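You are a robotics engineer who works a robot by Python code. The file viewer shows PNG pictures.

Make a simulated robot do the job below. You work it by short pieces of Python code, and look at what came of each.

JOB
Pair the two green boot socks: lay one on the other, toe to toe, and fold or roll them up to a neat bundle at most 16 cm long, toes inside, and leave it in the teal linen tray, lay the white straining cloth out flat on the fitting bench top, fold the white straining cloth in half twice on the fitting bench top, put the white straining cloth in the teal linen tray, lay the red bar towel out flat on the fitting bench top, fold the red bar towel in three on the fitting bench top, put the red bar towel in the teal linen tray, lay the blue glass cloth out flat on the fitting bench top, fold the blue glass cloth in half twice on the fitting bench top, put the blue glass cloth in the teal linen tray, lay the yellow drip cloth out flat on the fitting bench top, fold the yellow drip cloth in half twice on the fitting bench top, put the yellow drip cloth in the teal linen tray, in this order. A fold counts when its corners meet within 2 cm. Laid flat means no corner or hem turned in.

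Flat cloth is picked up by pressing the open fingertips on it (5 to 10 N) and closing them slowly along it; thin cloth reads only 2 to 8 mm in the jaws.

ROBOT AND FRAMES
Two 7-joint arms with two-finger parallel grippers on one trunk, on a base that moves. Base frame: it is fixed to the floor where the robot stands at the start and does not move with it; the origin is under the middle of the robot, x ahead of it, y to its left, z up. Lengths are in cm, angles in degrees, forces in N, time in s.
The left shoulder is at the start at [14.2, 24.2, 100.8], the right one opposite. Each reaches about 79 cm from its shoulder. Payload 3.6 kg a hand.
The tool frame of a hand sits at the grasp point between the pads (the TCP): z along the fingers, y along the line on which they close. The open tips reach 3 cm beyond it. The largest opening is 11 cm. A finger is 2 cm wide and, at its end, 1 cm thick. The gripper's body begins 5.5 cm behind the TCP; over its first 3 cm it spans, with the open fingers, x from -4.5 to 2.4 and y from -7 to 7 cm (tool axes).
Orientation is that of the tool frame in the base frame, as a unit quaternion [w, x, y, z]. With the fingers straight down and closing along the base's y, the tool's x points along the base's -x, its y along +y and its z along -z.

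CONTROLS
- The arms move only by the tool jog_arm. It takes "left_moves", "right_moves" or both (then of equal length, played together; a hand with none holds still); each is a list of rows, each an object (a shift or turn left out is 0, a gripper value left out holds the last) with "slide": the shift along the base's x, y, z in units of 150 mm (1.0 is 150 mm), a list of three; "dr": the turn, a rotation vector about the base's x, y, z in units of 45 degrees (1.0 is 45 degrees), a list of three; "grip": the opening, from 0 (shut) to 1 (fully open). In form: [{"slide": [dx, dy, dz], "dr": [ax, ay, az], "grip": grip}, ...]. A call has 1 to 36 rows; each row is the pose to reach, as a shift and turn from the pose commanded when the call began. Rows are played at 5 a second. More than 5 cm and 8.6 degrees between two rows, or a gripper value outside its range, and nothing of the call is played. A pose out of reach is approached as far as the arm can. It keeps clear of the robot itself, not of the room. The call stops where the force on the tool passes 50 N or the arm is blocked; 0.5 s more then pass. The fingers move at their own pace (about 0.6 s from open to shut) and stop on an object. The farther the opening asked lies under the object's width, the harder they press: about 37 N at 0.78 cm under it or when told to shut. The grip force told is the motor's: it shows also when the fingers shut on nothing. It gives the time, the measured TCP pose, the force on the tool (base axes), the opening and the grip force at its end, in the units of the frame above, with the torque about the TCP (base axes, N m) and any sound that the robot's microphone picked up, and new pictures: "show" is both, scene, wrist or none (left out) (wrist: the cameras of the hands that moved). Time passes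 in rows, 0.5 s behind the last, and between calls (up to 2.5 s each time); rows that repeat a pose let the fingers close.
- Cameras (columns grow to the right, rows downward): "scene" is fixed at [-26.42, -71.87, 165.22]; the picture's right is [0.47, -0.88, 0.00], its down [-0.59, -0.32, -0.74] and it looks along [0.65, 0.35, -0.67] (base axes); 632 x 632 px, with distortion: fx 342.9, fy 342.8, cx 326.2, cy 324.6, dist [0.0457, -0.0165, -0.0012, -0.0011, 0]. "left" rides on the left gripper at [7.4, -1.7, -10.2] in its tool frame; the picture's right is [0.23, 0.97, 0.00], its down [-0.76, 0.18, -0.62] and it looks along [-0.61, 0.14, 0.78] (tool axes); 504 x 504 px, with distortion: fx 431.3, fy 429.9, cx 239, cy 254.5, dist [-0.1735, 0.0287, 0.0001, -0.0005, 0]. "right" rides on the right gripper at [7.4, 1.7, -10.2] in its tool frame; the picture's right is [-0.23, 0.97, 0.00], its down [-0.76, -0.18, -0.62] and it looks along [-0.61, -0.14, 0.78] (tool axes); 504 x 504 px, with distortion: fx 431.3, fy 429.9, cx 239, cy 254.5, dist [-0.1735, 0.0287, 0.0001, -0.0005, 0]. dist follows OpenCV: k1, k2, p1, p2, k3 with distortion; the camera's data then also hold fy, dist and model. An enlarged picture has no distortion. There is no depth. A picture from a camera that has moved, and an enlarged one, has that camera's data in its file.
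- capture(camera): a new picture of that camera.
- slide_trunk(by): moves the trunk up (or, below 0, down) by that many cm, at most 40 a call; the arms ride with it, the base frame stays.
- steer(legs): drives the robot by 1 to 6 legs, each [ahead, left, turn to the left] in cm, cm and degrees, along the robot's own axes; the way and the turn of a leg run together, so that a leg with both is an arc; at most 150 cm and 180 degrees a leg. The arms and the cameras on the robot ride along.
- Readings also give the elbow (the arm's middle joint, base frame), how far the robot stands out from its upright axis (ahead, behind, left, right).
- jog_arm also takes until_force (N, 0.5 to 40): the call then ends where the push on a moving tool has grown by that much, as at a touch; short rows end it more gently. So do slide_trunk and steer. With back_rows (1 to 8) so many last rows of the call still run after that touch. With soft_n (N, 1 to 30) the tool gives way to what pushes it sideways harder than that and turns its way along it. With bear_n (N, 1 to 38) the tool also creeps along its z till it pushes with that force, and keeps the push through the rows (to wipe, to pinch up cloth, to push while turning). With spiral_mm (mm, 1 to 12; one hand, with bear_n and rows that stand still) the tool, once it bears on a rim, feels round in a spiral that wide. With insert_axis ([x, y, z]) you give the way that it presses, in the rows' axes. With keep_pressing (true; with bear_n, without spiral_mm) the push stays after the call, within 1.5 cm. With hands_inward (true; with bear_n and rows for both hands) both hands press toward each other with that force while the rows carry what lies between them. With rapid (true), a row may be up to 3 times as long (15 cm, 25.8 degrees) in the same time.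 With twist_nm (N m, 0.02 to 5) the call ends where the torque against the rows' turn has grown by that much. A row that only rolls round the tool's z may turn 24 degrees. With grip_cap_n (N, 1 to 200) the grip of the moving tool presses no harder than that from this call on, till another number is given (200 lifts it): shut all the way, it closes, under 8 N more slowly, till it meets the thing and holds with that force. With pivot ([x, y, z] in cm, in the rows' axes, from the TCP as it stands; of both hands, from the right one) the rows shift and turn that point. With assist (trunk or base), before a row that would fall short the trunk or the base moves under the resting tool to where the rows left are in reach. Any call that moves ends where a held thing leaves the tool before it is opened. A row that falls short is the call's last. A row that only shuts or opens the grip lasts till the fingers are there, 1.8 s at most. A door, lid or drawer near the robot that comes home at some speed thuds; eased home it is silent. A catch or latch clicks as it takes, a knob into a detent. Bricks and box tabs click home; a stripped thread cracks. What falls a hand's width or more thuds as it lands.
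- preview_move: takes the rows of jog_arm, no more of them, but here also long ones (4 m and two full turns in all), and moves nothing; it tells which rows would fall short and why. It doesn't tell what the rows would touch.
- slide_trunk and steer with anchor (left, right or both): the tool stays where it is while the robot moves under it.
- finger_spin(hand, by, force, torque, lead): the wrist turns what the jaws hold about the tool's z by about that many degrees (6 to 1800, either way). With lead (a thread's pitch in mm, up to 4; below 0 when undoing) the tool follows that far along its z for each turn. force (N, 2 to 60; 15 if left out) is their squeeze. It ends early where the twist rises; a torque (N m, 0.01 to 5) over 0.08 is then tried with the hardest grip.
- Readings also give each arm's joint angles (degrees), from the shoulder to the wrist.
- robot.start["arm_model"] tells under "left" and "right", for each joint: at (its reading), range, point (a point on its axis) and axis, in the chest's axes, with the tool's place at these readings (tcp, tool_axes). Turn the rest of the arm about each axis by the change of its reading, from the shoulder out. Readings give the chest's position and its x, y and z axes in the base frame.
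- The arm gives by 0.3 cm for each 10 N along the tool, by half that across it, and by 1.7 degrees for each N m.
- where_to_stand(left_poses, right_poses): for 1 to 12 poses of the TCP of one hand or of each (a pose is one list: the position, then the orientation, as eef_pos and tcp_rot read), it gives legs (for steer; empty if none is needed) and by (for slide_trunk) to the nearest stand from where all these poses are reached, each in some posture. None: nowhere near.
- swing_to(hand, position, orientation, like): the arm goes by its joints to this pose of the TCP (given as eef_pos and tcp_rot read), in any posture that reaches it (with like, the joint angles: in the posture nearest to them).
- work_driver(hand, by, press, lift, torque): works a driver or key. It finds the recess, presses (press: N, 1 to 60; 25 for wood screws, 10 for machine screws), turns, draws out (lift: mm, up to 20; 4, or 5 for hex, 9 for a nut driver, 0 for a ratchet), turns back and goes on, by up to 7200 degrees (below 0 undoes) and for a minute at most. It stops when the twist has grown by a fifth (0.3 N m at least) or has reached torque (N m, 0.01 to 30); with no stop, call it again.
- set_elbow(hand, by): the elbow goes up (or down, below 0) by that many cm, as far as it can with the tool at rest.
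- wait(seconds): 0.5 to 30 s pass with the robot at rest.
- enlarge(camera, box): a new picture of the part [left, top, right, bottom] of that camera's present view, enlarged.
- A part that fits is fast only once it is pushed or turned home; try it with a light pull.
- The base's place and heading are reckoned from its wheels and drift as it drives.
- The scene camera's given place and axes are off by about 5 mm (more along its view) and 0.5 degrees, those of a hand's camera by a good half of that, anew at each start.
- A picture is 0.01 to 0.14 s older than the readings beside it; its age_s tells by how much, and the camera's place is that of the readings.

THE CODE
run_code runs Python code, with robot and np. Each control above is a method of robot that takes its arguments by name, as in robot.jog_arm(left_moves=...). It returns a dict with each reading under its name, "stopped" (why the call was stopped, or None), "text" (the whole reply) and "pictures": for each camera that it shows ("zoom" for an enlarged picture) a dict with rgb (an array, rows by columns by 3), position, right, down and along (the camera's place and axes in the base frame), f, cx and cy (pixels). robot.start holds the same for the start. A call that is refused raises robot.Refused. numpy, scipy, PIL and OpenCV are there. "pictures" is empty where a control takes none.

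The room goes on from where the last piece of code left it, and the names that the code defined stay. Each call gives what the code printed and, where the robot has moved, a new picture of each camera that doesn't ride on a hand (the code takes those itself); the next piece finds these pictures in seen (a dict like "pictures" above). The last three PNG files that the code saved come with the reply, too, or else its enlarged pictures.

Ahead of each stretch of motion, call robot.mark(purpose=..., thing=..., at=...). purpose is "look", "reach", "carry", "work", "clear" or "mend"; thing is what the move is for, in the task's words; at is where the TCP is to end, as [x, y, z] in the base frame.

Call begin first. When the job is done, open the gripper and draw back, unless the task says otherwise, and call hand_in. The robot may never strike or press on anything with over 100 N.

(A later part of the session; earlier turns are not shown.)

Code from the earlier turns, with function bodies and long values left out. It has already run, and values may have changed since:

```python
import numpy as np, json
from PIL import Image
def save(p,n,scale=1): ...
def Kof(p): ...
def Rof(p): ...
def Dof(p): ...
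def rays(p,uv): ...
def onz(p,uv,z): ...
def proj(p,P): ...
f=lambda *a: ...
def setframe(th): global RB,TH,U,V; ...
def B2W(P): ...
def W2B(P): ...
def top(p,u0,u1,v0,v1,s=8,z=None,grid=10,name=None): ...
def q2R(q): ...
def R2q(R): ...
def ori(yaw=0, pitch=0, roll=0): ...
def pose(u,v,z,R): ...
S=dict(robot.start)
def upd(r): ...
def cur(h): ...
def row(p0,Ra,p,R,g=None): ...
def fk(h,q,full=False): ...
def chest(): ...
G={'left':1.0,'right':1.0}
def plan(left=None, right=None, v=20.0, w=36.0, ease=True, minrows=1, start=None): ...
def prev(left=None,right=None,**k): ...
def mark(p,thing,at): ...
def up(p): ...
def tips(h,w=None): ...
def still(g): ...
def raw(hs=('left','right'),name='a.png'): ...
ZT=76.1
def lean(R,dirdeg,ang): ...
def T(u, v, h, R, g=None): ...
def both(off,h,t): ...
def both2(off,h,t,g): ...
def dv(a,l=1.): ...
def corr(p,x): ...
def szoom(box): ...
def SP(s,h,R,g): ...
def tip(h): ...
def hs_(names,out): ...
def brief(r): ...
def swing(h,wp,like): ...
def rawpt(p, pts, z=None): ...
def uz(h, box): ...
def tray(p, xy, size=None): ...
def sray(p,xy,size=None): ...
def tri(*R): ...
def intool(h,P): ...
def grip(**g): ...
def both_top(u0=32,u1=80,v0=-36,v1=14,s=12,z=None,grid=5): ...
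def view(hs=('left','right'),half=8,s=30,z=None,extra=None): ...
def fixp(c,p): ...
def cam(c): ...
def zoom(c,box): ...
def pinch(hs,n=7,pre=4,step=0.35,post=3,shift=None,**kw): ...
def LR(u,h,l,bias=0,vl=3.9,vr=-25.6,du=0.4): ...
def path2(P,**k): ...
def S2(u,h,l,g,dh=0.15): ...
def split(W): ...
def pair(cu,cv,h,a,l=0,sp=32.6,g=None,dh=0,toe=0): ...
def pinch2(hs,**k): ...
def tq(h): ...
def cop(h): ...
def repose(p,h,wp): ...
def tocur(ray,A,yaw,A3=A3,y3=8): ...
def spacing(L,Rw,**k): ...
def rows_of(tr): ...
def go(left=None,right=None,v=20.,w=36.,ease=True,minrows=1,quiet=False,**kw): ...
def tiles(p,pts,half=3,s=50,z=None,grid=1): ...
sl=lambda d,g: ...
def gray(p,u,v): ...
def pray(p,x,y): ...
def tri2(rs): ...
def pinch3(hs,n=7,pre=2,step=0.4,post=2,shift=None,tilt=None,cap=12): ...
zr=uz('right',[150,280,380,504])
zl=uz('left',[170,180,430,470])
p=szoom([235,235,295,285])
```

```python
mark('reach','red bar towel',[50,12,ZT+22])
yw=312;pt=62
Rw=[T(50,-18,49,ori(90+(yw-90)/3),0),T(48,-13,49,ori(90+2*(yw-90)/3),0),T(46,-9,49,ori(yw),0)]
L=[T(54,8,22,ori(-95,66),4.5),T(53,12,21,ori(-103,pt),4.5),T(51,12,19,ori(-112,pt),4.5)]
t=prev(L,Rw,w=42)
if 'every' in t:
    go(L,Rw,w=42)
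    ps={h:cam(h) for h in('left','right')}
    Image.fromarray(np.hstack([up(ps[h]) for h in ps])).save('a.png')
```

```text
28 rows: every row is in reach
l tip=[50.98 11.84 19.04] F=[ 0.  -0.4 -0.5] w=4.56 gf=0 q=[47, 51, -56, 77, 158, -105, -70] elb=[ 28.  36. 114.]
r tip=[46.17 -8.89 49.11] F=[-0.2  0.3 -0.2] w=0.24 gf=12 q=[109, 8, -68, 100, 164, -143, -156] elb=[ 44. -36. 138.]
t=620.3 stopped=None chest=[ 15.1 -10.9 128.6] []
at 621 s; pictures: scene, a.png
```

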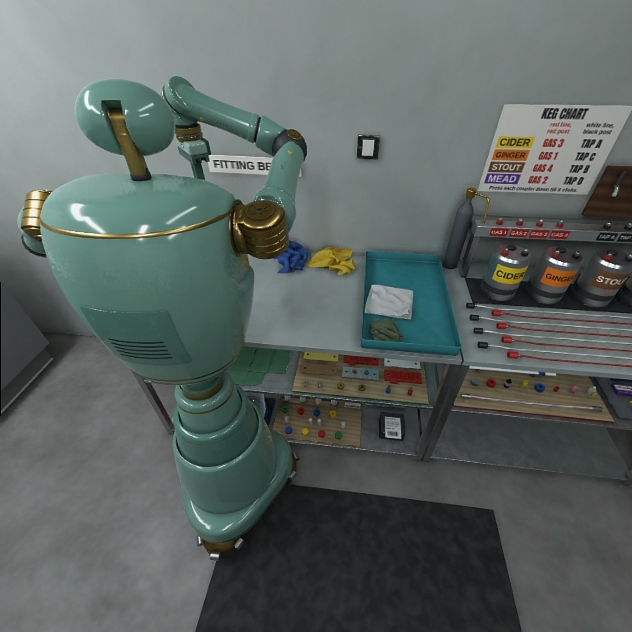

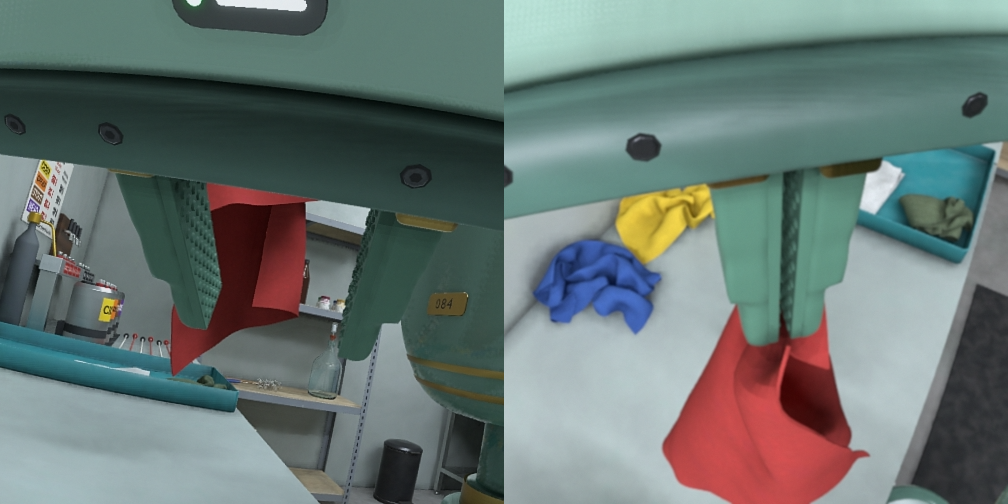

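```python
zl=uz('left',[150,170,360,380]);Image.fromarray(up(zl)).save('a.png');zA=zl
zr=uz('right',[150,300,390,504]);Image.fromarray(up(zr)).save('b.png')
pl=cam('left')
for xy in [(252,306),(266,232),(298,316),(172,377),(306,205)]:
    o,d=tray(pl,xy)
    # nearest to the hanging axis
    s=((np.array([46,-9])-o[:2])@d[:2])/(d[:2]@d[:2])
    print(xy,[ (o+d*k-[0,0,ZT]).round(1) for k in (s-8,s-4,s)])
print(o-[0,0,ZT])
```

```text
(252, 306) [array([48.7, -1.4, 19.9]), array([47.7, -5.3, 20.1]), array([46.8, -9.2, 20.2])]
(266, 232) [array([48.8, -1.6, 25. ]), array([47.8, -5.4, 25.9]), array([46.9, -9.2, 26.7])]
(298, 316) [array([45.8, -0.4, 19.9]), array([44.4, -4.2, 20. ]), array([43. , -7.9, 20.2])]
(172, 377) [array([52.8, -1.7, 14.4]), array([52.4, -5.6, 13.7]), array([52. , -9.6, 13.1])]
(306, 205) [array([46.5, -1.1, 27.5]), array([45.3, -4.7, 28.7]), array([44.1, -8.4, 29.8])]
[55.49 26.31 18.81]
at 624 s; pictures: a.png, b.png
```

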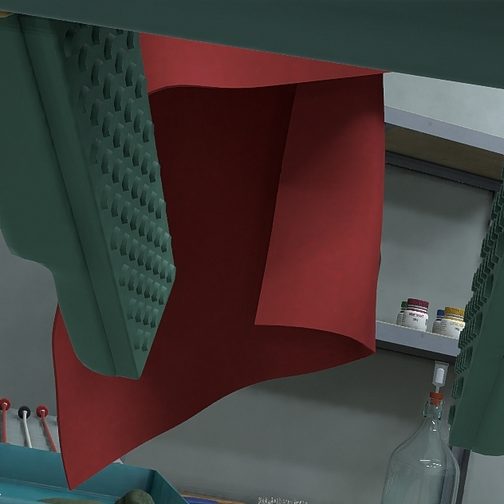

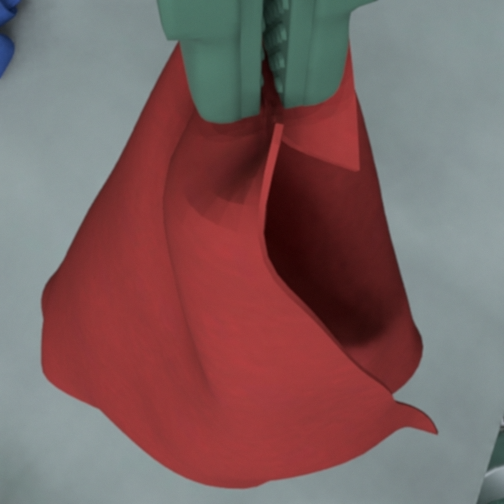

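```python
L=[T(55,3,22,ori(-137,56),4.6)]
t=prev(L,None)
if 'every' in t:
    go(L,None,v=14)
    pl=cam('left');Image.fromarray(up(pl)).save('a.png')
    zB=uz('left',[150,170,400,420]);Image.fromarray(up(zB)).save('b.png')
```

```text
5 rows: every row is in reach
l tip=[55.23  2.98 22.05] F=[ 0.9  0.1 -0.5] w=4.56 gf=0 q=[64, 26, -61, 58, 161, -134, -57] elb=[ 38.  25. 115.]
r tip=[46.17 -8.89 49.12] F=[ 0.2 -0.1 -0.5] w=0.24 gf=13 q=[108, 8, -68, 100, 164, -143, -156] elb=[ 44. -36. 137.]
t=628.8 stopped=None chest=[ 15.1 -11.  128.9] []
at 629 s; pictures: scene, a.png, b.png
```

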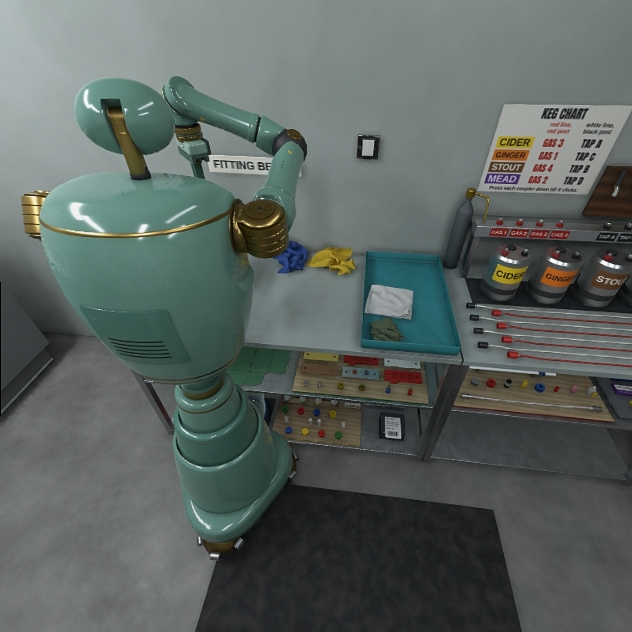

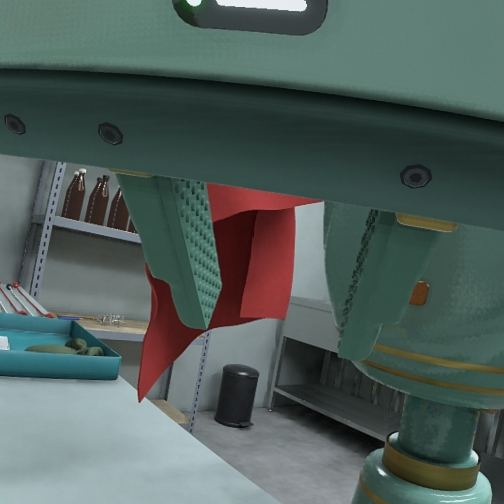

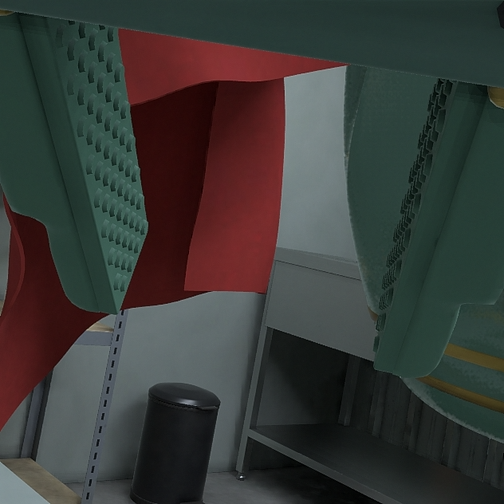

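```python
C=tri(tray(zA,(255,324)),tray(zB,(184,290)));print('C',C)
print('D',tri(tray(zA,(70,488)),tray(pl,(139,403))))
# hem point higher up: search along zB's hem for best match
for pa in [(275,190),(293,100)]:
    best=min(((tri(tray(zA,pa),tray(zB,(x,y)))) for x,y in [(184+(290-y)*(34/207),y) for y in range(85,290,2)]),key=lambda t:t[1][0]);print(pa,best)
# bottom hem points
hemB=[(184+k,290+k*0.03) for k in range(0,82)]
for pa in [(290,325),(320,331),(345,339),(365,347)]:
    rs=sorted([(tri(tray(zA,pa),tray(zB,xy)),xy) for xy in hemB],key=lambda t:t[0][1][0])[0];print(pa,rs)
for z,xy in((zA,(376,351)),(zB,(266,292))):
    o,d=tray(z,xy);print([(o+d*k-[0,0,ZT]).round(1) for k in (24,27,30,33,36)])
```

```text
C (array([ 46.21, -10.46,  20.26]), [0.04, 0.04])
D (array([ 51.17, -13.83,  12.79]), [0.07, 0.07])
(275, 190) (array([ 46.57, -10.24,  25.4 ]), [0.02, 0.02])
(293, 100) (array([46.87, -9.68, 28.3 ]), [0.51, 0.51])
(290, 325) ((array([45.21, -9.23, 20.49]), [0.0, 0.0]), (227, 291.29))
(320, 331) ((array([43.96, -9.48, 20.52]), [0.0, 0.0]), (248, 291.92))
(345, 339) ((array([ 42.7 , -10.18,  20.47]), [0.0, 0.0]), (260, 292.28))
(365, 347) ((array([ 41.47, -11.2 ,  20.38]), [0.01, 0.01]), (265, 292.43))
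[array([46.8,  3.9, 19.7]), array([45.8,  1.1, 19.8]), array([44.7, -1.7, 19.9]), array([43.6, -4.5, 20.1]), array([42.5, -7.2, 20.2])]
[array([48.9, -3.3, 21.3]), array([46.8, -5.5, 21.1]), array([44.8, -7.7, 20.8]), array([42.7, -9.8, 20.6]), array([ 40.6, -12. ,  20.3])]
at 629 s; pictures: none, as the robot has not moved
```

```python
def cpin(C,psi,pt,depth=2.3,up_=1.9,side=0,g=None):
    R=ori(psi,pt);f=np.r_[dv(psi,1),0];n=np.r_[dv(psi-90,1),0]
    p=np.array(C)+f*depth+np.array([0,0,up_])+n*side
    return T(p[0],p[1],p[2],R,g)
for dh in (0,7):
  for psi,pt in ((-137,62),(-137,70),(-150,56),(-150,64)):
    Cc=np.array([46.2,-10.5,20.3+dh]);print(dh,psi,pt,end=' ')
    prev([cpin(Cc,psi,pt,-6,2,1.3,5.4),cpin(Cc,psi,pt,3.5,1.2,1.3,5.4)],[T(46.17,-8.9,49.1+dh,ori(321),0)]*2)
```

```text
0 -137 62 6 rows: every row is in reach
0 -137 70 6 rows: every row is in reach
0 -150 56 7 rows: every row is in reach
0 -150 64 7 rows: left hand would fall short: row 2, 3, 4 (row 2: joint 5 at its end (1 is at the shoulder); short by 0.3 cm and 1.0 degrees; another posture of the arm reaches the last pose; with assist the robot looks for a place from which the rows are in reach)
7 -137 62 7 rows: left hand would fall short: row 2, 3 (row 2: joint 5 at its end (1 is at the shoulder); short by 1.4 cm and 1.0 degrees; another posture of the arm reaches the last pose; with assist the robot looks for a place from which the rows are in reach)
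right hand would fall short: row 2, 3, 4, 5, 6, 7 (row 2: joint 5, 7 at its end (1 is at the shoulder); short by 1.0 cm and 1.0 degrees; another posture of the arm reaches the last pose; with assist the robot looks for a place from which the rows are in reach)
7 -137 70 7 rows: left hand would fall short: row 2, 3, 4 (row 2: joint 5 at its end (1 is at the shoulder); short by 3.3 cm and 4.0 degrees; another posture of the arm reaches the last pose; with assist the robot looks for a place from which the rows are in reach)
right hand would fall short: row 2, 3, 4, 5, 6, 7 (row 2: joint 5, 7 at its end (1 is at the shoulder); short by 1.0 cm and 1.0 degrees; another posture of the arm reaches the last pose; with assist the robot looks for a place from which the rows are in reach)
7 -150 56 7 rows: left hand would fall short: row 2, 3, 4, 5 (row 2: joint 5 at its end (1 is at the shoulder); short by 2.9 cm and 3.0 degrees; another posture of the arm reaches the last pose; with assist the robot looks for a place from which the rows are in reach)
right hand would fall short: row 2, 3, 4, 5, 6, 7 (row 2: joint 5, 7 at its end (1 is at the shoulder); short by 1.0 cm and 1.0 degrees; another posture of the arm reaches the last pose; with assist the robot looks for a place from which the rows are in reach)
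7 -150 64 7 rows: left hand would fall short: row 2, 3, 4, 5, 6, 7 (row 2: joint 5 at its end (1 is at the shoulder); short by 3.9 cm and 4.0 degrees; another posture of the arm reaches the last pose; with assist the robot looks for a place from which the rows are in reach)
right hand would fall short: row 2, 3, 4, 5, 6, 7 (row 2: joint 5, 7 at its end (1 is at the shoulder); short by 1.0 cm and 1.0 degrees; another posture of the arm reaches the last pose; with assist the robot looks for a place from which the rows are in reach)
at 630 s; pictures: scene
```

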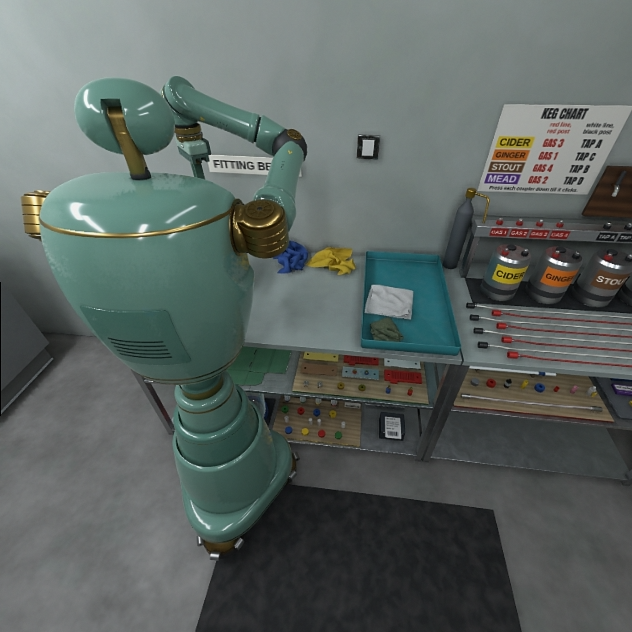

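```python
mark('reach','red bar towel',[46,-9,ZT+23])
Cc=np.array([46.2,-10.5,20.3])
L=[cpin(Cc,-141,65,-5,3.2,1.1,5.0),cpin(Cc,-141,65,2.8,1.0,1.1,5.0)]
t=prev(L,None)
if 'every' in t:
    go(L,None,v=10)
    pl=cam('left');pr=cam('right');Image.fromarray(np.hstack([up(pl),up(pr)])).save('a.png')
    zC=uz('left',[130,170,430,470]);Image.fromarray(up(zC)).save('b.png')
```

```text
6 rows: every row is in reach
l tip=[ 43.19 -11.34  21.27] F=[ 0.3 -0.   0.6] w=5.06 gf=0 q=[47, 17, -56, 82, 147, -119, -48] elb=[ 34.  21. 107.]
r tip=[46.18 -8.9  49.12] F=[ 0.2 -0.6 -0.9] w=0.24 gf=12 q=[109, 8, -68, 100, 164, -143, -156] elb=[ 44. -36. 137.]
t=632.9 stopped=None chest=[ 15.2 -10.8 128.7] []
at 634 s; pictures: scene, a.png, b.png
```

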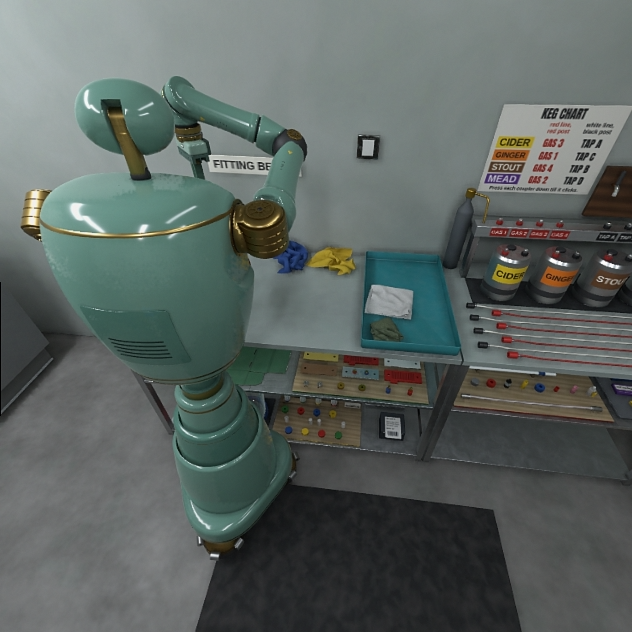

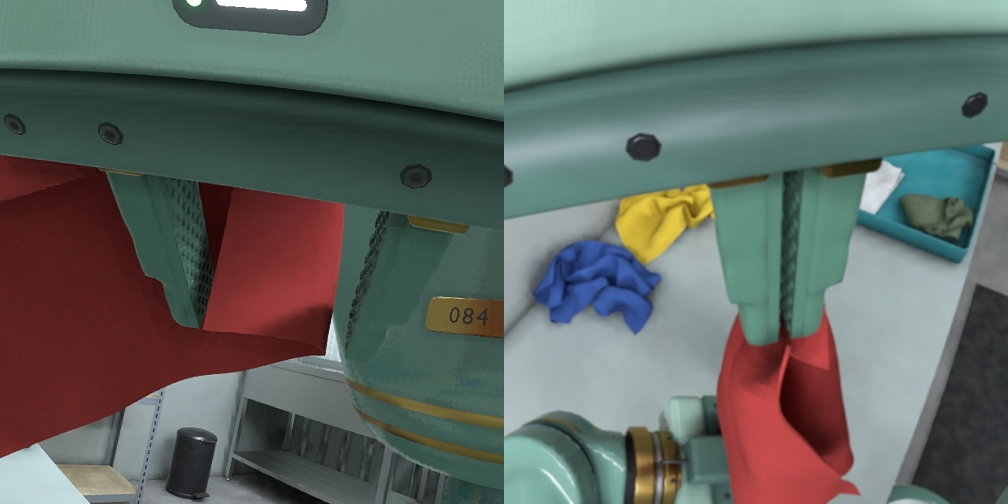

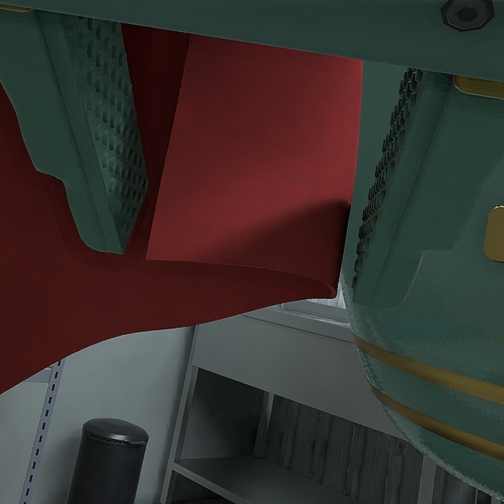

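```python
def toolpt(h,q):
    p,R=cur(h);return R.inv().apply(B2W(q)-p)
o,d=tray(zC,(148,260))
for k in (10,11,12,13,14,15,16,17):print(k,(o+d*k-[0,0,ZT]).round(1),toolpt('left',o+d*k).round(1))
print(tri(tray(zA,(255,324)),tray(zB,(184,290)),(o,d)))
o,d=tray(zC,(335,297))
for k in (14,16,18,20):print(k,(o+d*k-[0,0,ZT]).round(1),toolpt('left',o+d*k).round(1))
z=uz('left',[170,280,330,400]);Image.fromarray(np.clip(up(z)*1.8,0,255).astype('u1')).save('b.png')
```

```text
10 [47.8 -8.6 20.3] [ 3.2  0.8 -1.4]
11 [47.2 -9.4 20.3] [ 2.7  1.  -0.5]
12 [ 46.6 -10.2  20.3] [2.3 1.2 0.3]
13 [ 46.  -11.   20.3] [1.9 1.5 1.2]
14 [ 45.3 -11.7  20.3] [1.5 1.7 2.1]
15 [ 44.7 -12.5  20.3] [1.  1.9 3. ]
16 [ 44.1 -13.3  20.3] [0.6 2.1 3.9]
17 [ 43.5 -14.1  20.4] [0.2 2.3 4.8]
(array([ 46.18, -10.6 ,  20.27]), [0.04, 0.08, 0.07])
14 [42.7 -9.  20.4] [ 1.3 -2.2  2.4]
16 [ 41.1 -10.1  20.4] [ 0.4 -2.3  4.2]
18 [ 39.5 -11.3  20.4] [-0.5 -2.4  6. ]
20 [ 37.8 -12.4  20.5] [-1.3 -2.5  7.7]
at 634 s; pictures: b.png
```

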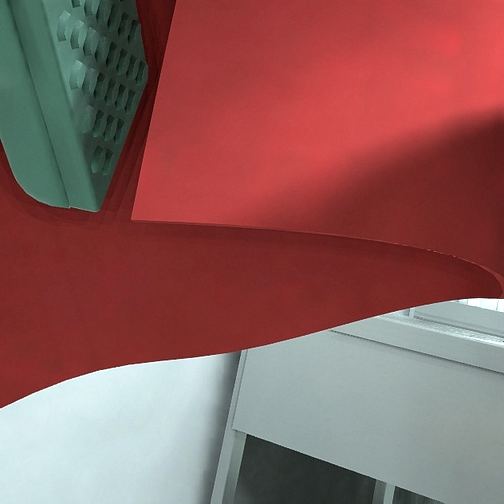

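```python
mark('work','red bar towel',[46,-9,ZT+23])
go([cpin(Cc,-144,65,4.6,0.4,1.0,4.6)],None,v=8,quiet=True)
L=[cpin(Cc,-144,65,3.4,0.8,1.3,2.4),cpin(Cc,-143,65,1.6,1.3,1.6,0.6),cpin(Cc,-143,65,1.3,1.4,1.6,0.0)]
go(L,None,v=3,minrows=8,ease=False,quiet=True)
r=upd(robot.jog_arm(left_moves=[still(0)]*2));brief(r)
zC=uz('left',[170,200,400,430]);Image.fromarray(np.clip(up(zC)*1.5,0,255).astype('u1')).save('b.png')
```

```text
l tip=[ 44.25 -10.24  21.75] F=[-1.  -0.3  0.7] w=0.25 gf=12 q=[50, 17, -57, 79, 152, -122, -48] elb=[ 35.  21. 108.]
r tip=[46.18 -8.9  49.12] F=[-0.4  0.1  0.1] w=0.24 gf=12 q=[109, 8, -68, 100, 164, -143, -156] elb=[ 44. -36. 137.]
t=638.4 stopped=None chest=[ 15.2 -10.8 128.7] ['left_mean force: [0.03, 0.19, 0.19]', 'right_mean force: [0.06, -0.08, -0.19]']
at 639 s; pictures: scene, b.png
```

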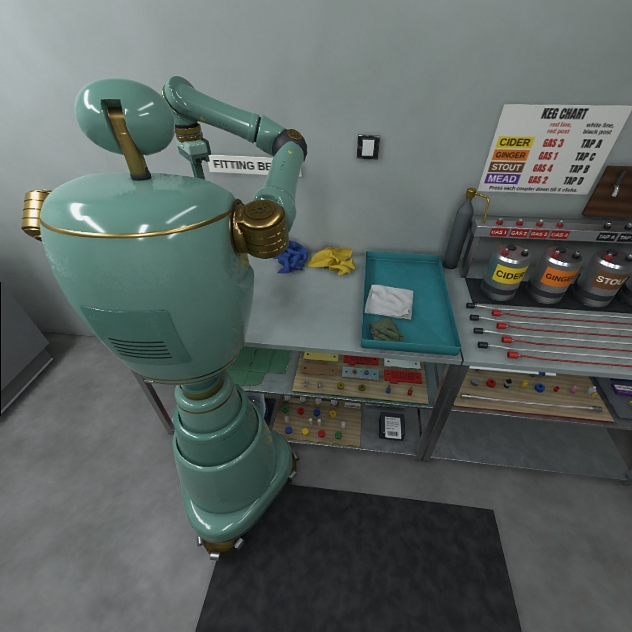

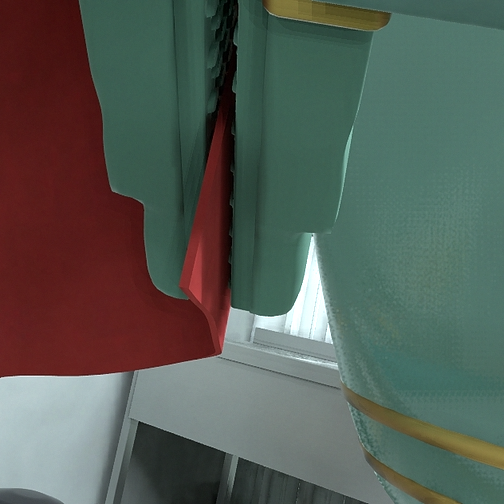

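```python
zC=uz('left',[225,250,325,380]);Image.fromarray(np.clip(up(zC)*1.6,0,255).astype('u1')).save('b.png')
pl=cam('left');pr=cam('right');Image.fromarray(np.hstack([up(pl),up(pr)])).save('a.png')
```

```text
at 639 s; pictures: b.png, a.png
```

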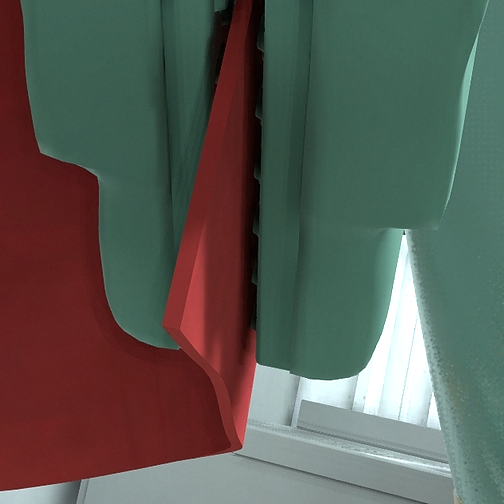

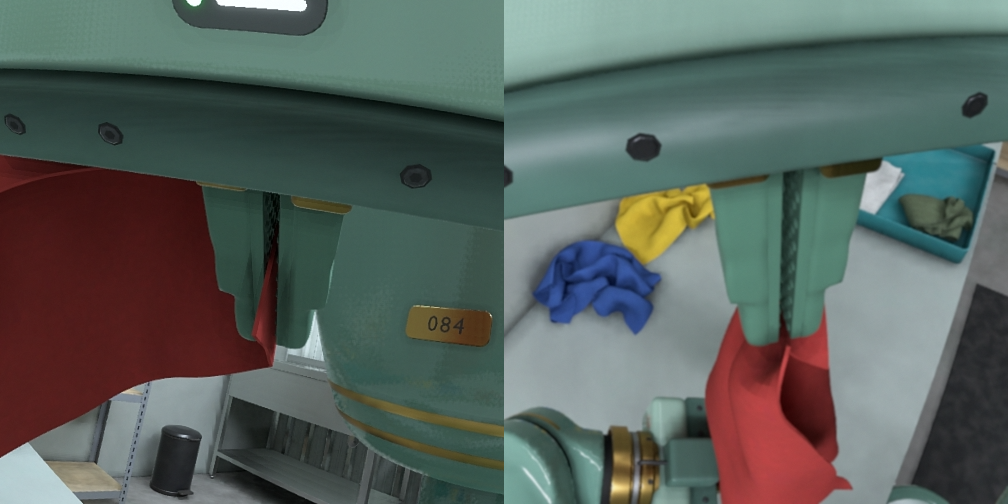

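```python
mark('work','red bar towel',[43,1,ZT+43])
L=[T(46,-3,25,ori(-130,58),0),T(46,1,31,ori(-112,42),0),T(45,2,37,ori(-98,18),0),T(43,1,40,ori(-90,-6),0)]
Rw=[T(46,-12,48,ori(255),0),T(45,-16,47,ori(195),0),T(44,-21,44,ori(138),0),T(43,-24,41,ori(90),0)]
t=prev(L,Rw,w=42)
if 'every' in t:
    go(L,Rw,w=42)
    ps={h:cam(h) for h in('left','right')}
    Image.fromarray(np.hstack([up(ps[h]) for h in ps])).save('a.png')
```

```text
28 rows: every row is in reach
l tip=[42.92  1.09 39.92] F=[-0.5 -0.7 -0.1] w=0.25 gf=12 q=[109, 31, -84, 128, 151, -124, 50] elb=[ 39.  27. 136.]
r tip=[ 42.86 -24.14  41.18] F=[ 0.   0.  -0.1] w=0.24 gf=12 q=[148, 35, -122, 132, 148, -80, 12] elb=[ 31. -51. 150.]
t=647.1 stopped=None chest=[ 15.  -10.9 128.8] []
at 647 s; pictures: scene, a.png
```

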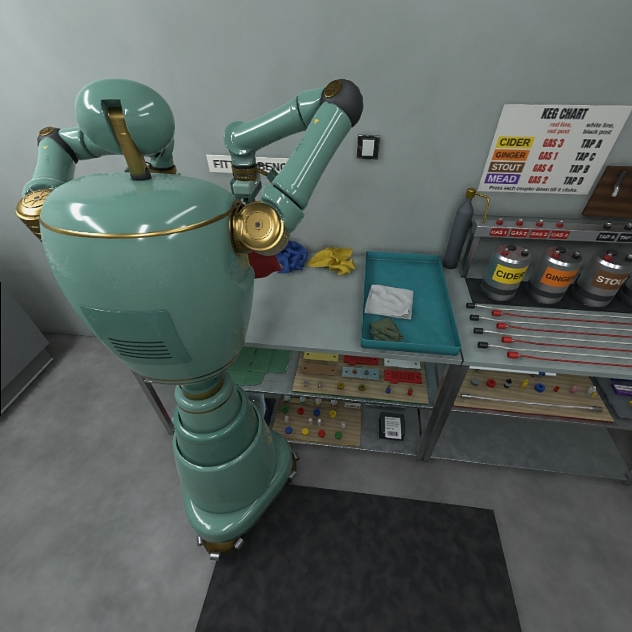

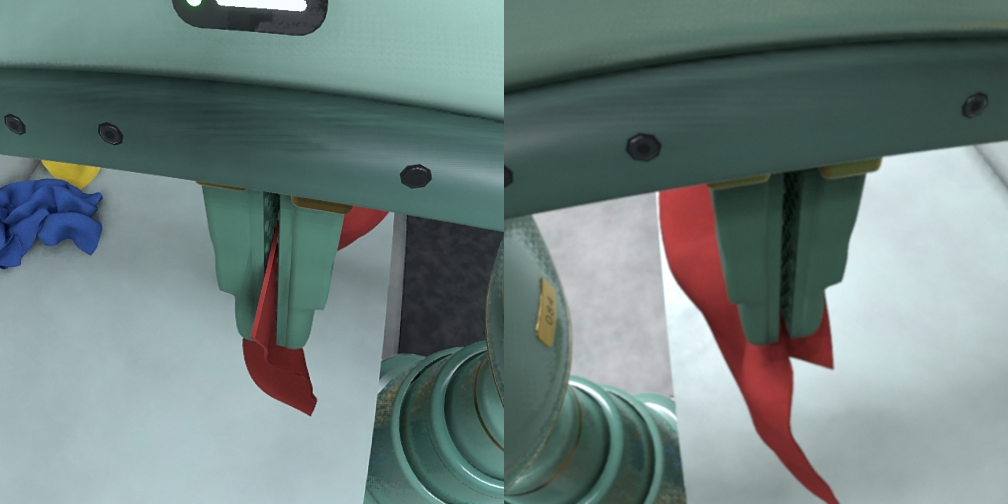

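```python
L=[T(42,5.5,38.5,ori(-90,-6),0)];Rw=[T(42,-28.5,38,ori(90),0)]
r=go(L,Rw,v=2.5,ease=False,until_force=1.6)
print(np.linalg.norm(tip('left')-tip('right')))
ps={h:cam(h) for h in('left','right')}
Image.fromarray(np.hstack([up(ps[h]) for h in ps])).save('a.png')
p=szoom([225,190,305,300]);Image.fromarray(p['rgb']).save('c.png')
```

```text
l tip=[42.03  4.79 38.63] F=[ 0.1 -4.8 -0.4] w=0.25 gf=12 q=[107, 39, -82, 134, 150, -125, 49] elb=[ 37.  31. 134.]
r tip=[ 42.3  -27.36  38.45] F=[0.2 4.3 1.1] w=0.24 gf=12 q=[147, 42, -126, 138, 140, -79, 12] elb=[ 30. -54. 147.]
t=651.2 stopped=stopped in row 10 (left hand): the force on the tool changed by as much as was asked; the commanded pose now lies on the row's line, as far along as the tool got chest=[ 15.1 -10.9 128.5] ["stopped in row 10 (left hand): the force on the tool changed by as much as was asked; the commanded pose now lies on the row's line, as far along as the tool got"]
32.14825973750438
at 652 s; pictures: scene, a.png, c.png
```

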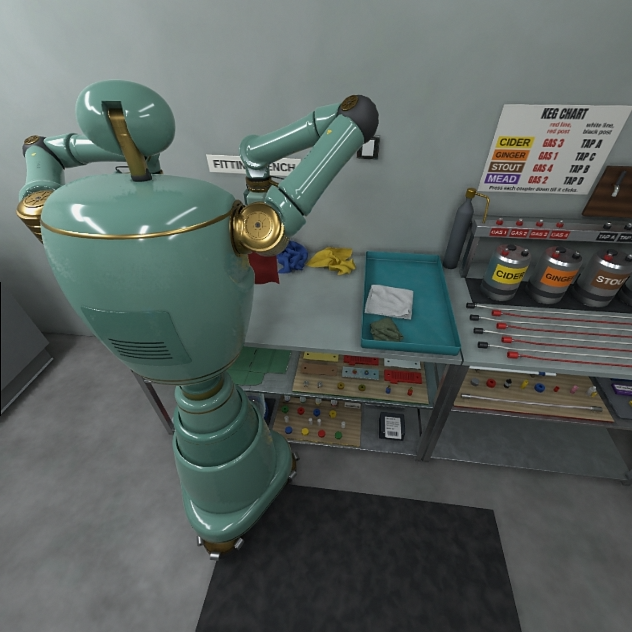

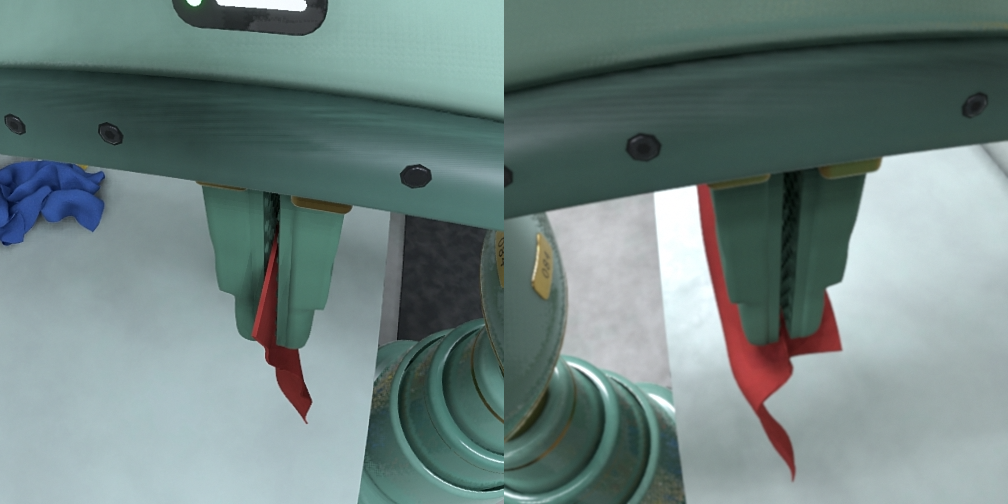

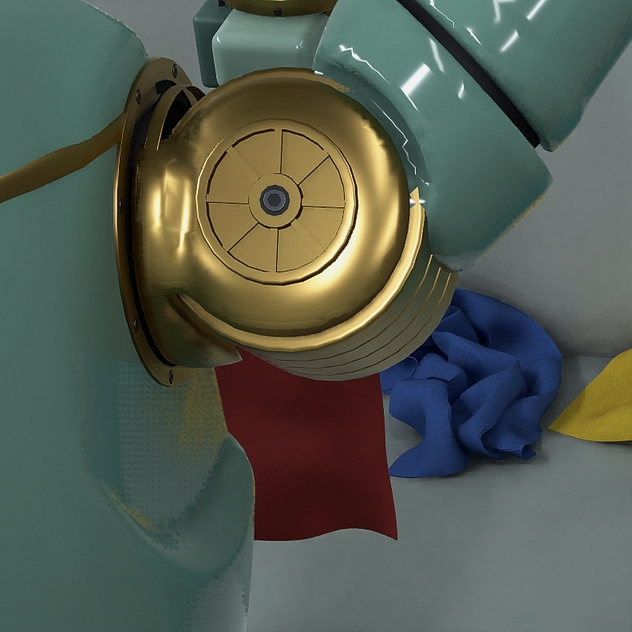

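```python
B_=tri(pray(p,398,541),tray(ps['right'],(289,480)));print(B_)
def pr2(cu,cv,h,l,sp,g=None,toeL=-6,toeR=0,a=0,dh=0):
    e=dv(90+a,sp/2)
    return T(cu+e[0],cv+e[1],h,lean(ori(-90+a,toeL),a,l),g),T(cu-e[0],cv-e[1],h+dh,lean(ori(90+a,toeR),a,l),g)
cv=-11.3;sp=31.3
dep=38.4-B_[0][2];print(dep)
W=[pr2(35,cv,dep+4,-5,sp,0),pr2(29.8,cv,dep+1,-10,sp),pr2(29.8,cv,dep-6,-11,sp),pr2(38,cv,dep-12,-12,sp),pr2(48,cv,8,-12,sp)]
L,Rw=split(W);t=prev(L,Rw)
print(S['robot x, y, heading'],S['chest axes'])
```

```text
(array([ 42.96, -30.31,  19.1 ]), [0.07, 0.07])
19.30315350646209
14 rows: right hand would fall short: row 6 (row 6: joint 4 at its end (1 is at the shoulder); short by 2.2 cm and 1.0 degrees; another posture of the arm reaches the last pose; with assist the robot looks for a place from which the rows are in reach)
[11.99, -7.35, 23.4] [[0.9118, 0.3966, -0.1064], [-0.3989, 0.917, -0.0008], [0.0973, 0.0432, 0.9943]]
at 653 s; pictures: scene
```

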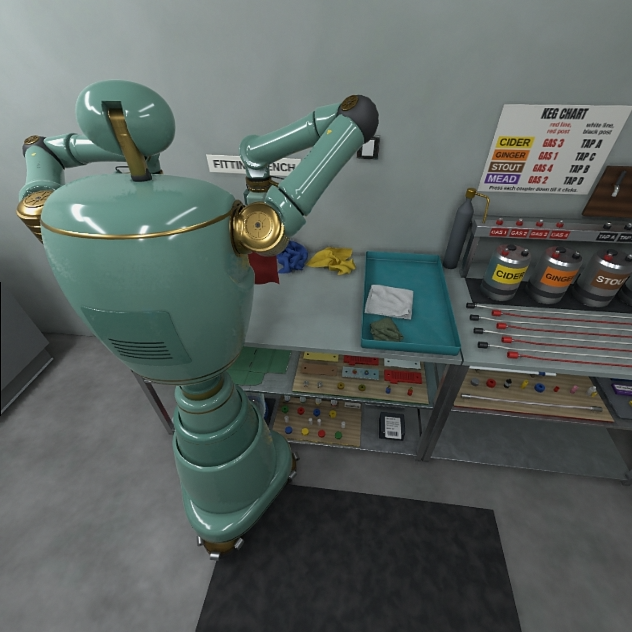

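```python
mark('work','red bar towel',[58.5,4.3,ZT+3.6])
W=[pr2(36,cv,26,-9,sp,0,dh=-1.5),pr2(30.2,cv,22.5,-17,sp,dh=-2.5),pr2(29.8,cv,16,-16,sp,dh=-2.5),pr2(38,cv,11,-14,sp,dh=-1.5,a=-1),pr2(48,cv,5.5,-14,sp,dh=-0.7,a=-3),pr2(56.5,cv,1.6,-10,sp,a=-4)]
L,Rw=split(W);t=prev(L,Rw)
if 'every' in t:
    go(L,Rw,v=15)
    ps=view(half=7,s=36)
    p=szoom([215,265,305,355]);Image.fromarray(p['rgb']).save('c.png')
```

```text
17 rows: every row is in reach
l tip=[57.55  4.44  1.78] F=[-0.4 -1.7 -0.4] w=0.25 gf=12 q=[57, 16, -77, 62, 90, -102, -18] elb=[ 37.  20. 110.]
r tip=[ 55.25 -27.15   1.56] F=[-0.2  1.6  0.5] w=0.24 gf=12 q=[77, 25, -117, 75, 108, -68, -14] elb=[ 42. -45. 118.]
t=658.1 stopped=None chest=[ 15.1 -10.9 128.4] []
at 658 s; pictures: scene, a.png, b.png, c.png
```

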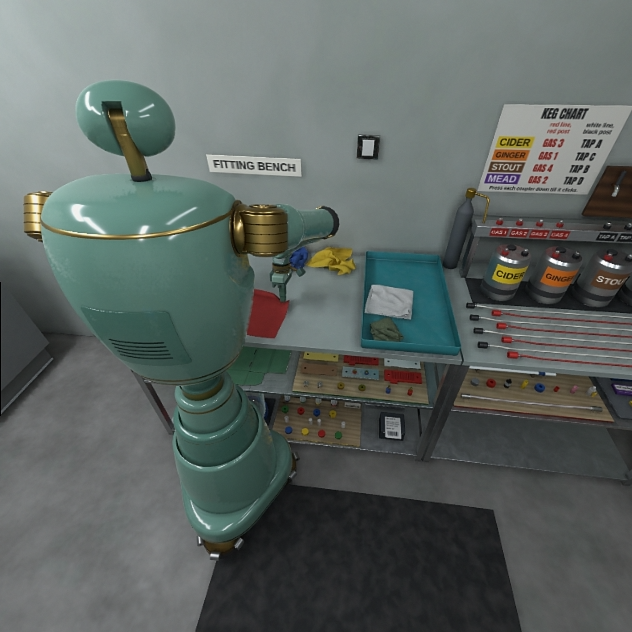

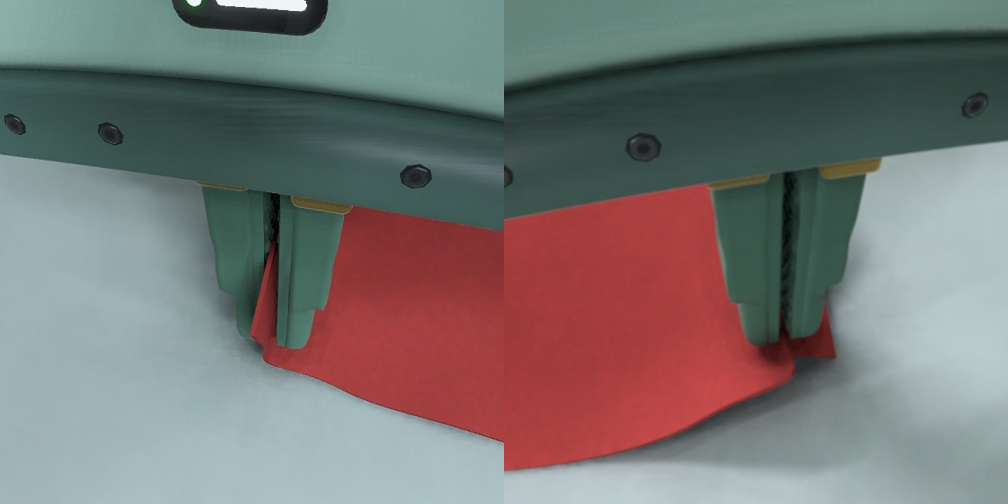

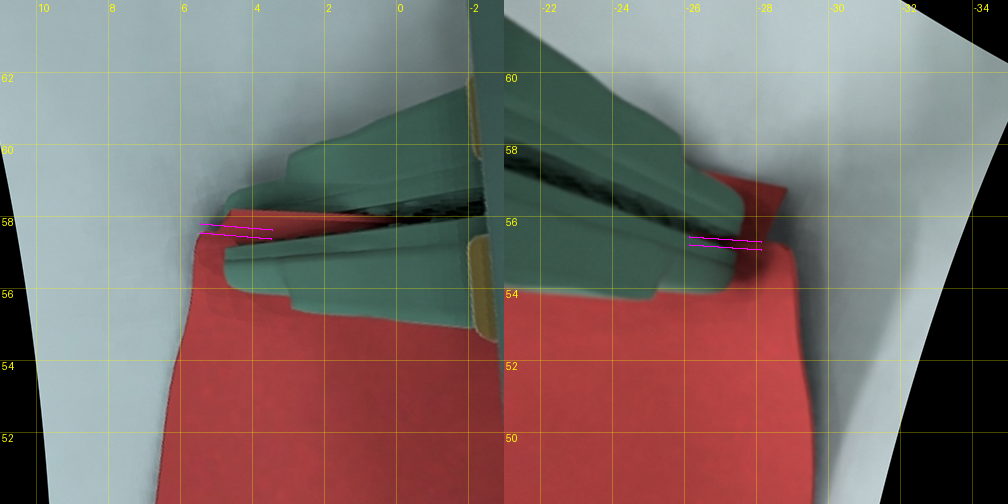

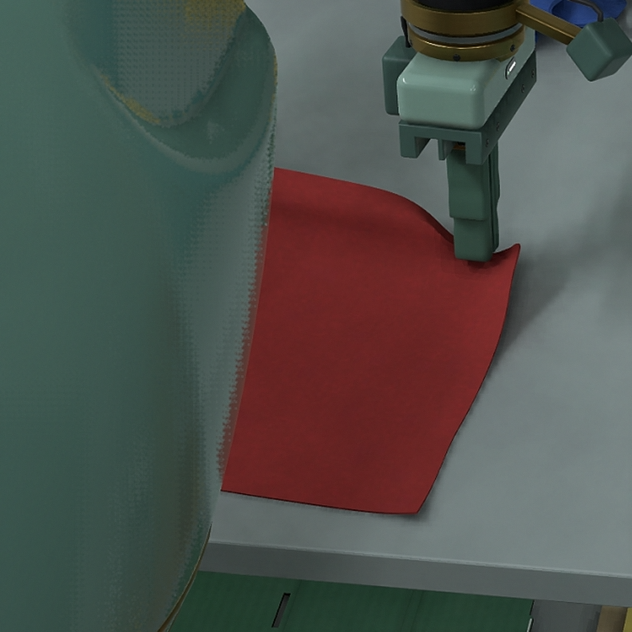

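```python
a=-4
go([T(58.4,4.3,1.0,lean(ori(-94,-4),a,-12),0)],[T(55.9,-27.1,0.3,ori(86),0)],v=4,minrows=3,quiet=True)
e=dv(a,2.25)
rows=[still(0)]*2+[sl([e[0]*k/8,e[1]*k/8,0],(0.25+4.45*k/8)/11) for k in range(1,9)]
r=upd(robot.jog_arm(right_moves=rows,bear_n=5,keep_pressing=True));G['right']=4.7/11;brief(r)
mark('clear','red bar towel',[62,4,ZT+5])
go([T(59.8,4.2,0.9,lean(ori(-94,-2),a,-6),2.8),T(64,3.9,0.9,lean(ori(-94,0),a,6),2.8)],None,v=5,minrows=6)
ps=view(half=7,s=36)
```

```text
l tip=[58.24  4.18  1.12] F=[-1.  -0.3 -0.3] w=0.25 gf=12 q=[57, 13, -76, 55, 91, -101, -23] elb=[ 38.  18. 110.]
r tip=[ 58.2  -27.32   0.09] F=[0.  0.3 3.3] w=4.66 gf=0 q=[77, 25, -120, 76, 94, -58, -9] elb=[ 41. -45. 118.]
t=662.1 stopped=None chest=[ 15.1 -11.  128.4] ['right_still pressing with: 5']
l tip=[64.04  3.8   0.72] F=[-0.7 -0.9 -0.3] w=2.84 gf=0 q=[57, 17, -77, 59, 75, -79, -28] elb=[ 37.  20. 110.]
r tip=[ 58.32 -27.4    0.09] F=[ 0.3 -1.   4.3] w=4.66 gf=0 q=[76, 25, -120, 75, 94, -58, -10] elb=[ 41. -45. 118.]
t=663.8 stopped=None chest=[ 15.1 -10.9 128.6] ['right_still pressing with: 5']
at 664 s; pictures: scene, t.png, a.png, b.png
```

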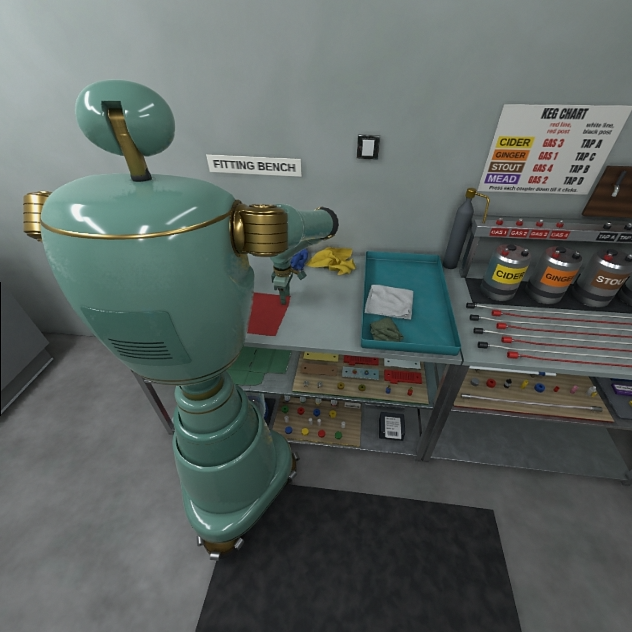

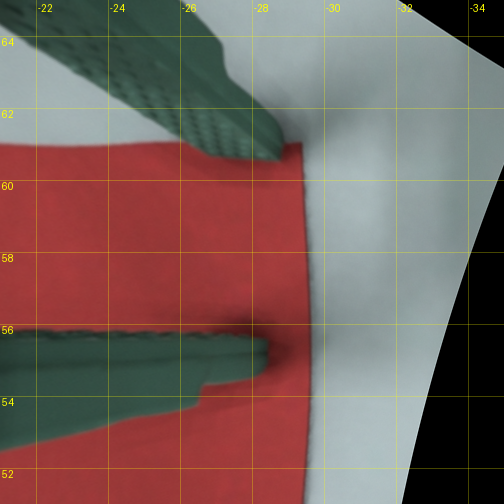

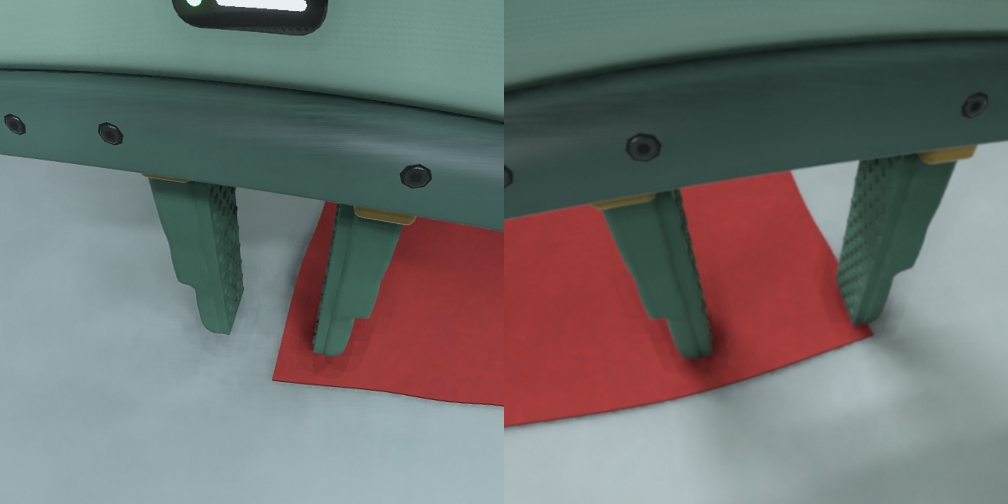

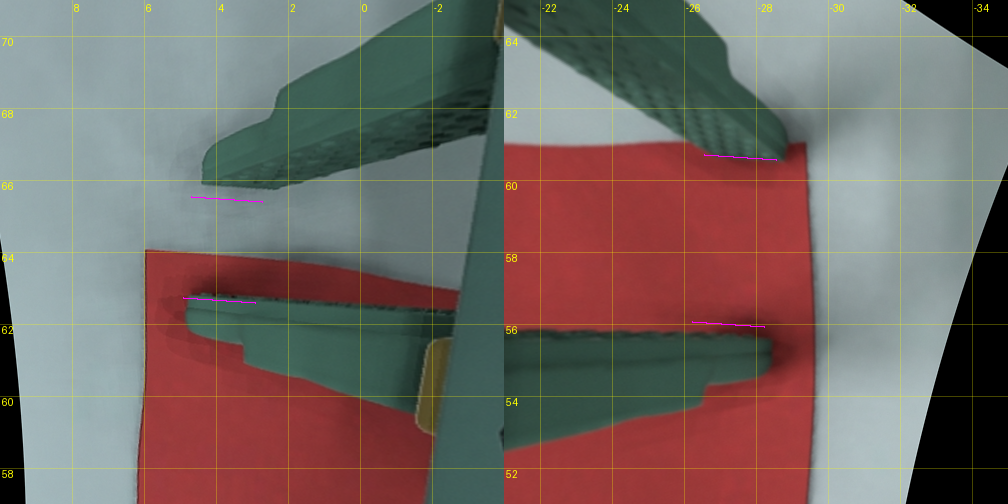

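```python
mark('clear','red bar towel',[50,6,ZT+25])
L=[T(63.5,4,5,ori(-92),3.4),T(50,7,22,ori(-90),4.8)];Rw=[T(58.3,-27.4,4.5,ori(86),4.7),T(48,-28,22,ori(90),4.8)]
go(L,Rw,v=20)
ps=both_top(30,68,-34,12,15,None,2)
p=szoom([215,265,305,355]);Image.fromarray(p['rgb']).save('c.png')
```

```text
l tip=[50.05  6.87 22.23] F=[-0.8  0.2 -0.2] w=4.78 gf=0 q=[72, 44, -78, 120, 110, -114, 20] elb=[ 35.  33. 120.]
r tip=[ 47.96 -27.83  21.89] F=[-0.4  0.3  0.4] w=4.80 gf=0 q=[107, 43, -121, 127, 104, -78, 17] elb=[ 38. -54. 133.]
t=666.3 stopped=None chest=[ 15.  -10.9 128.8] []
at 666 s; pictures: scene, a.png, b.png, c.png
```

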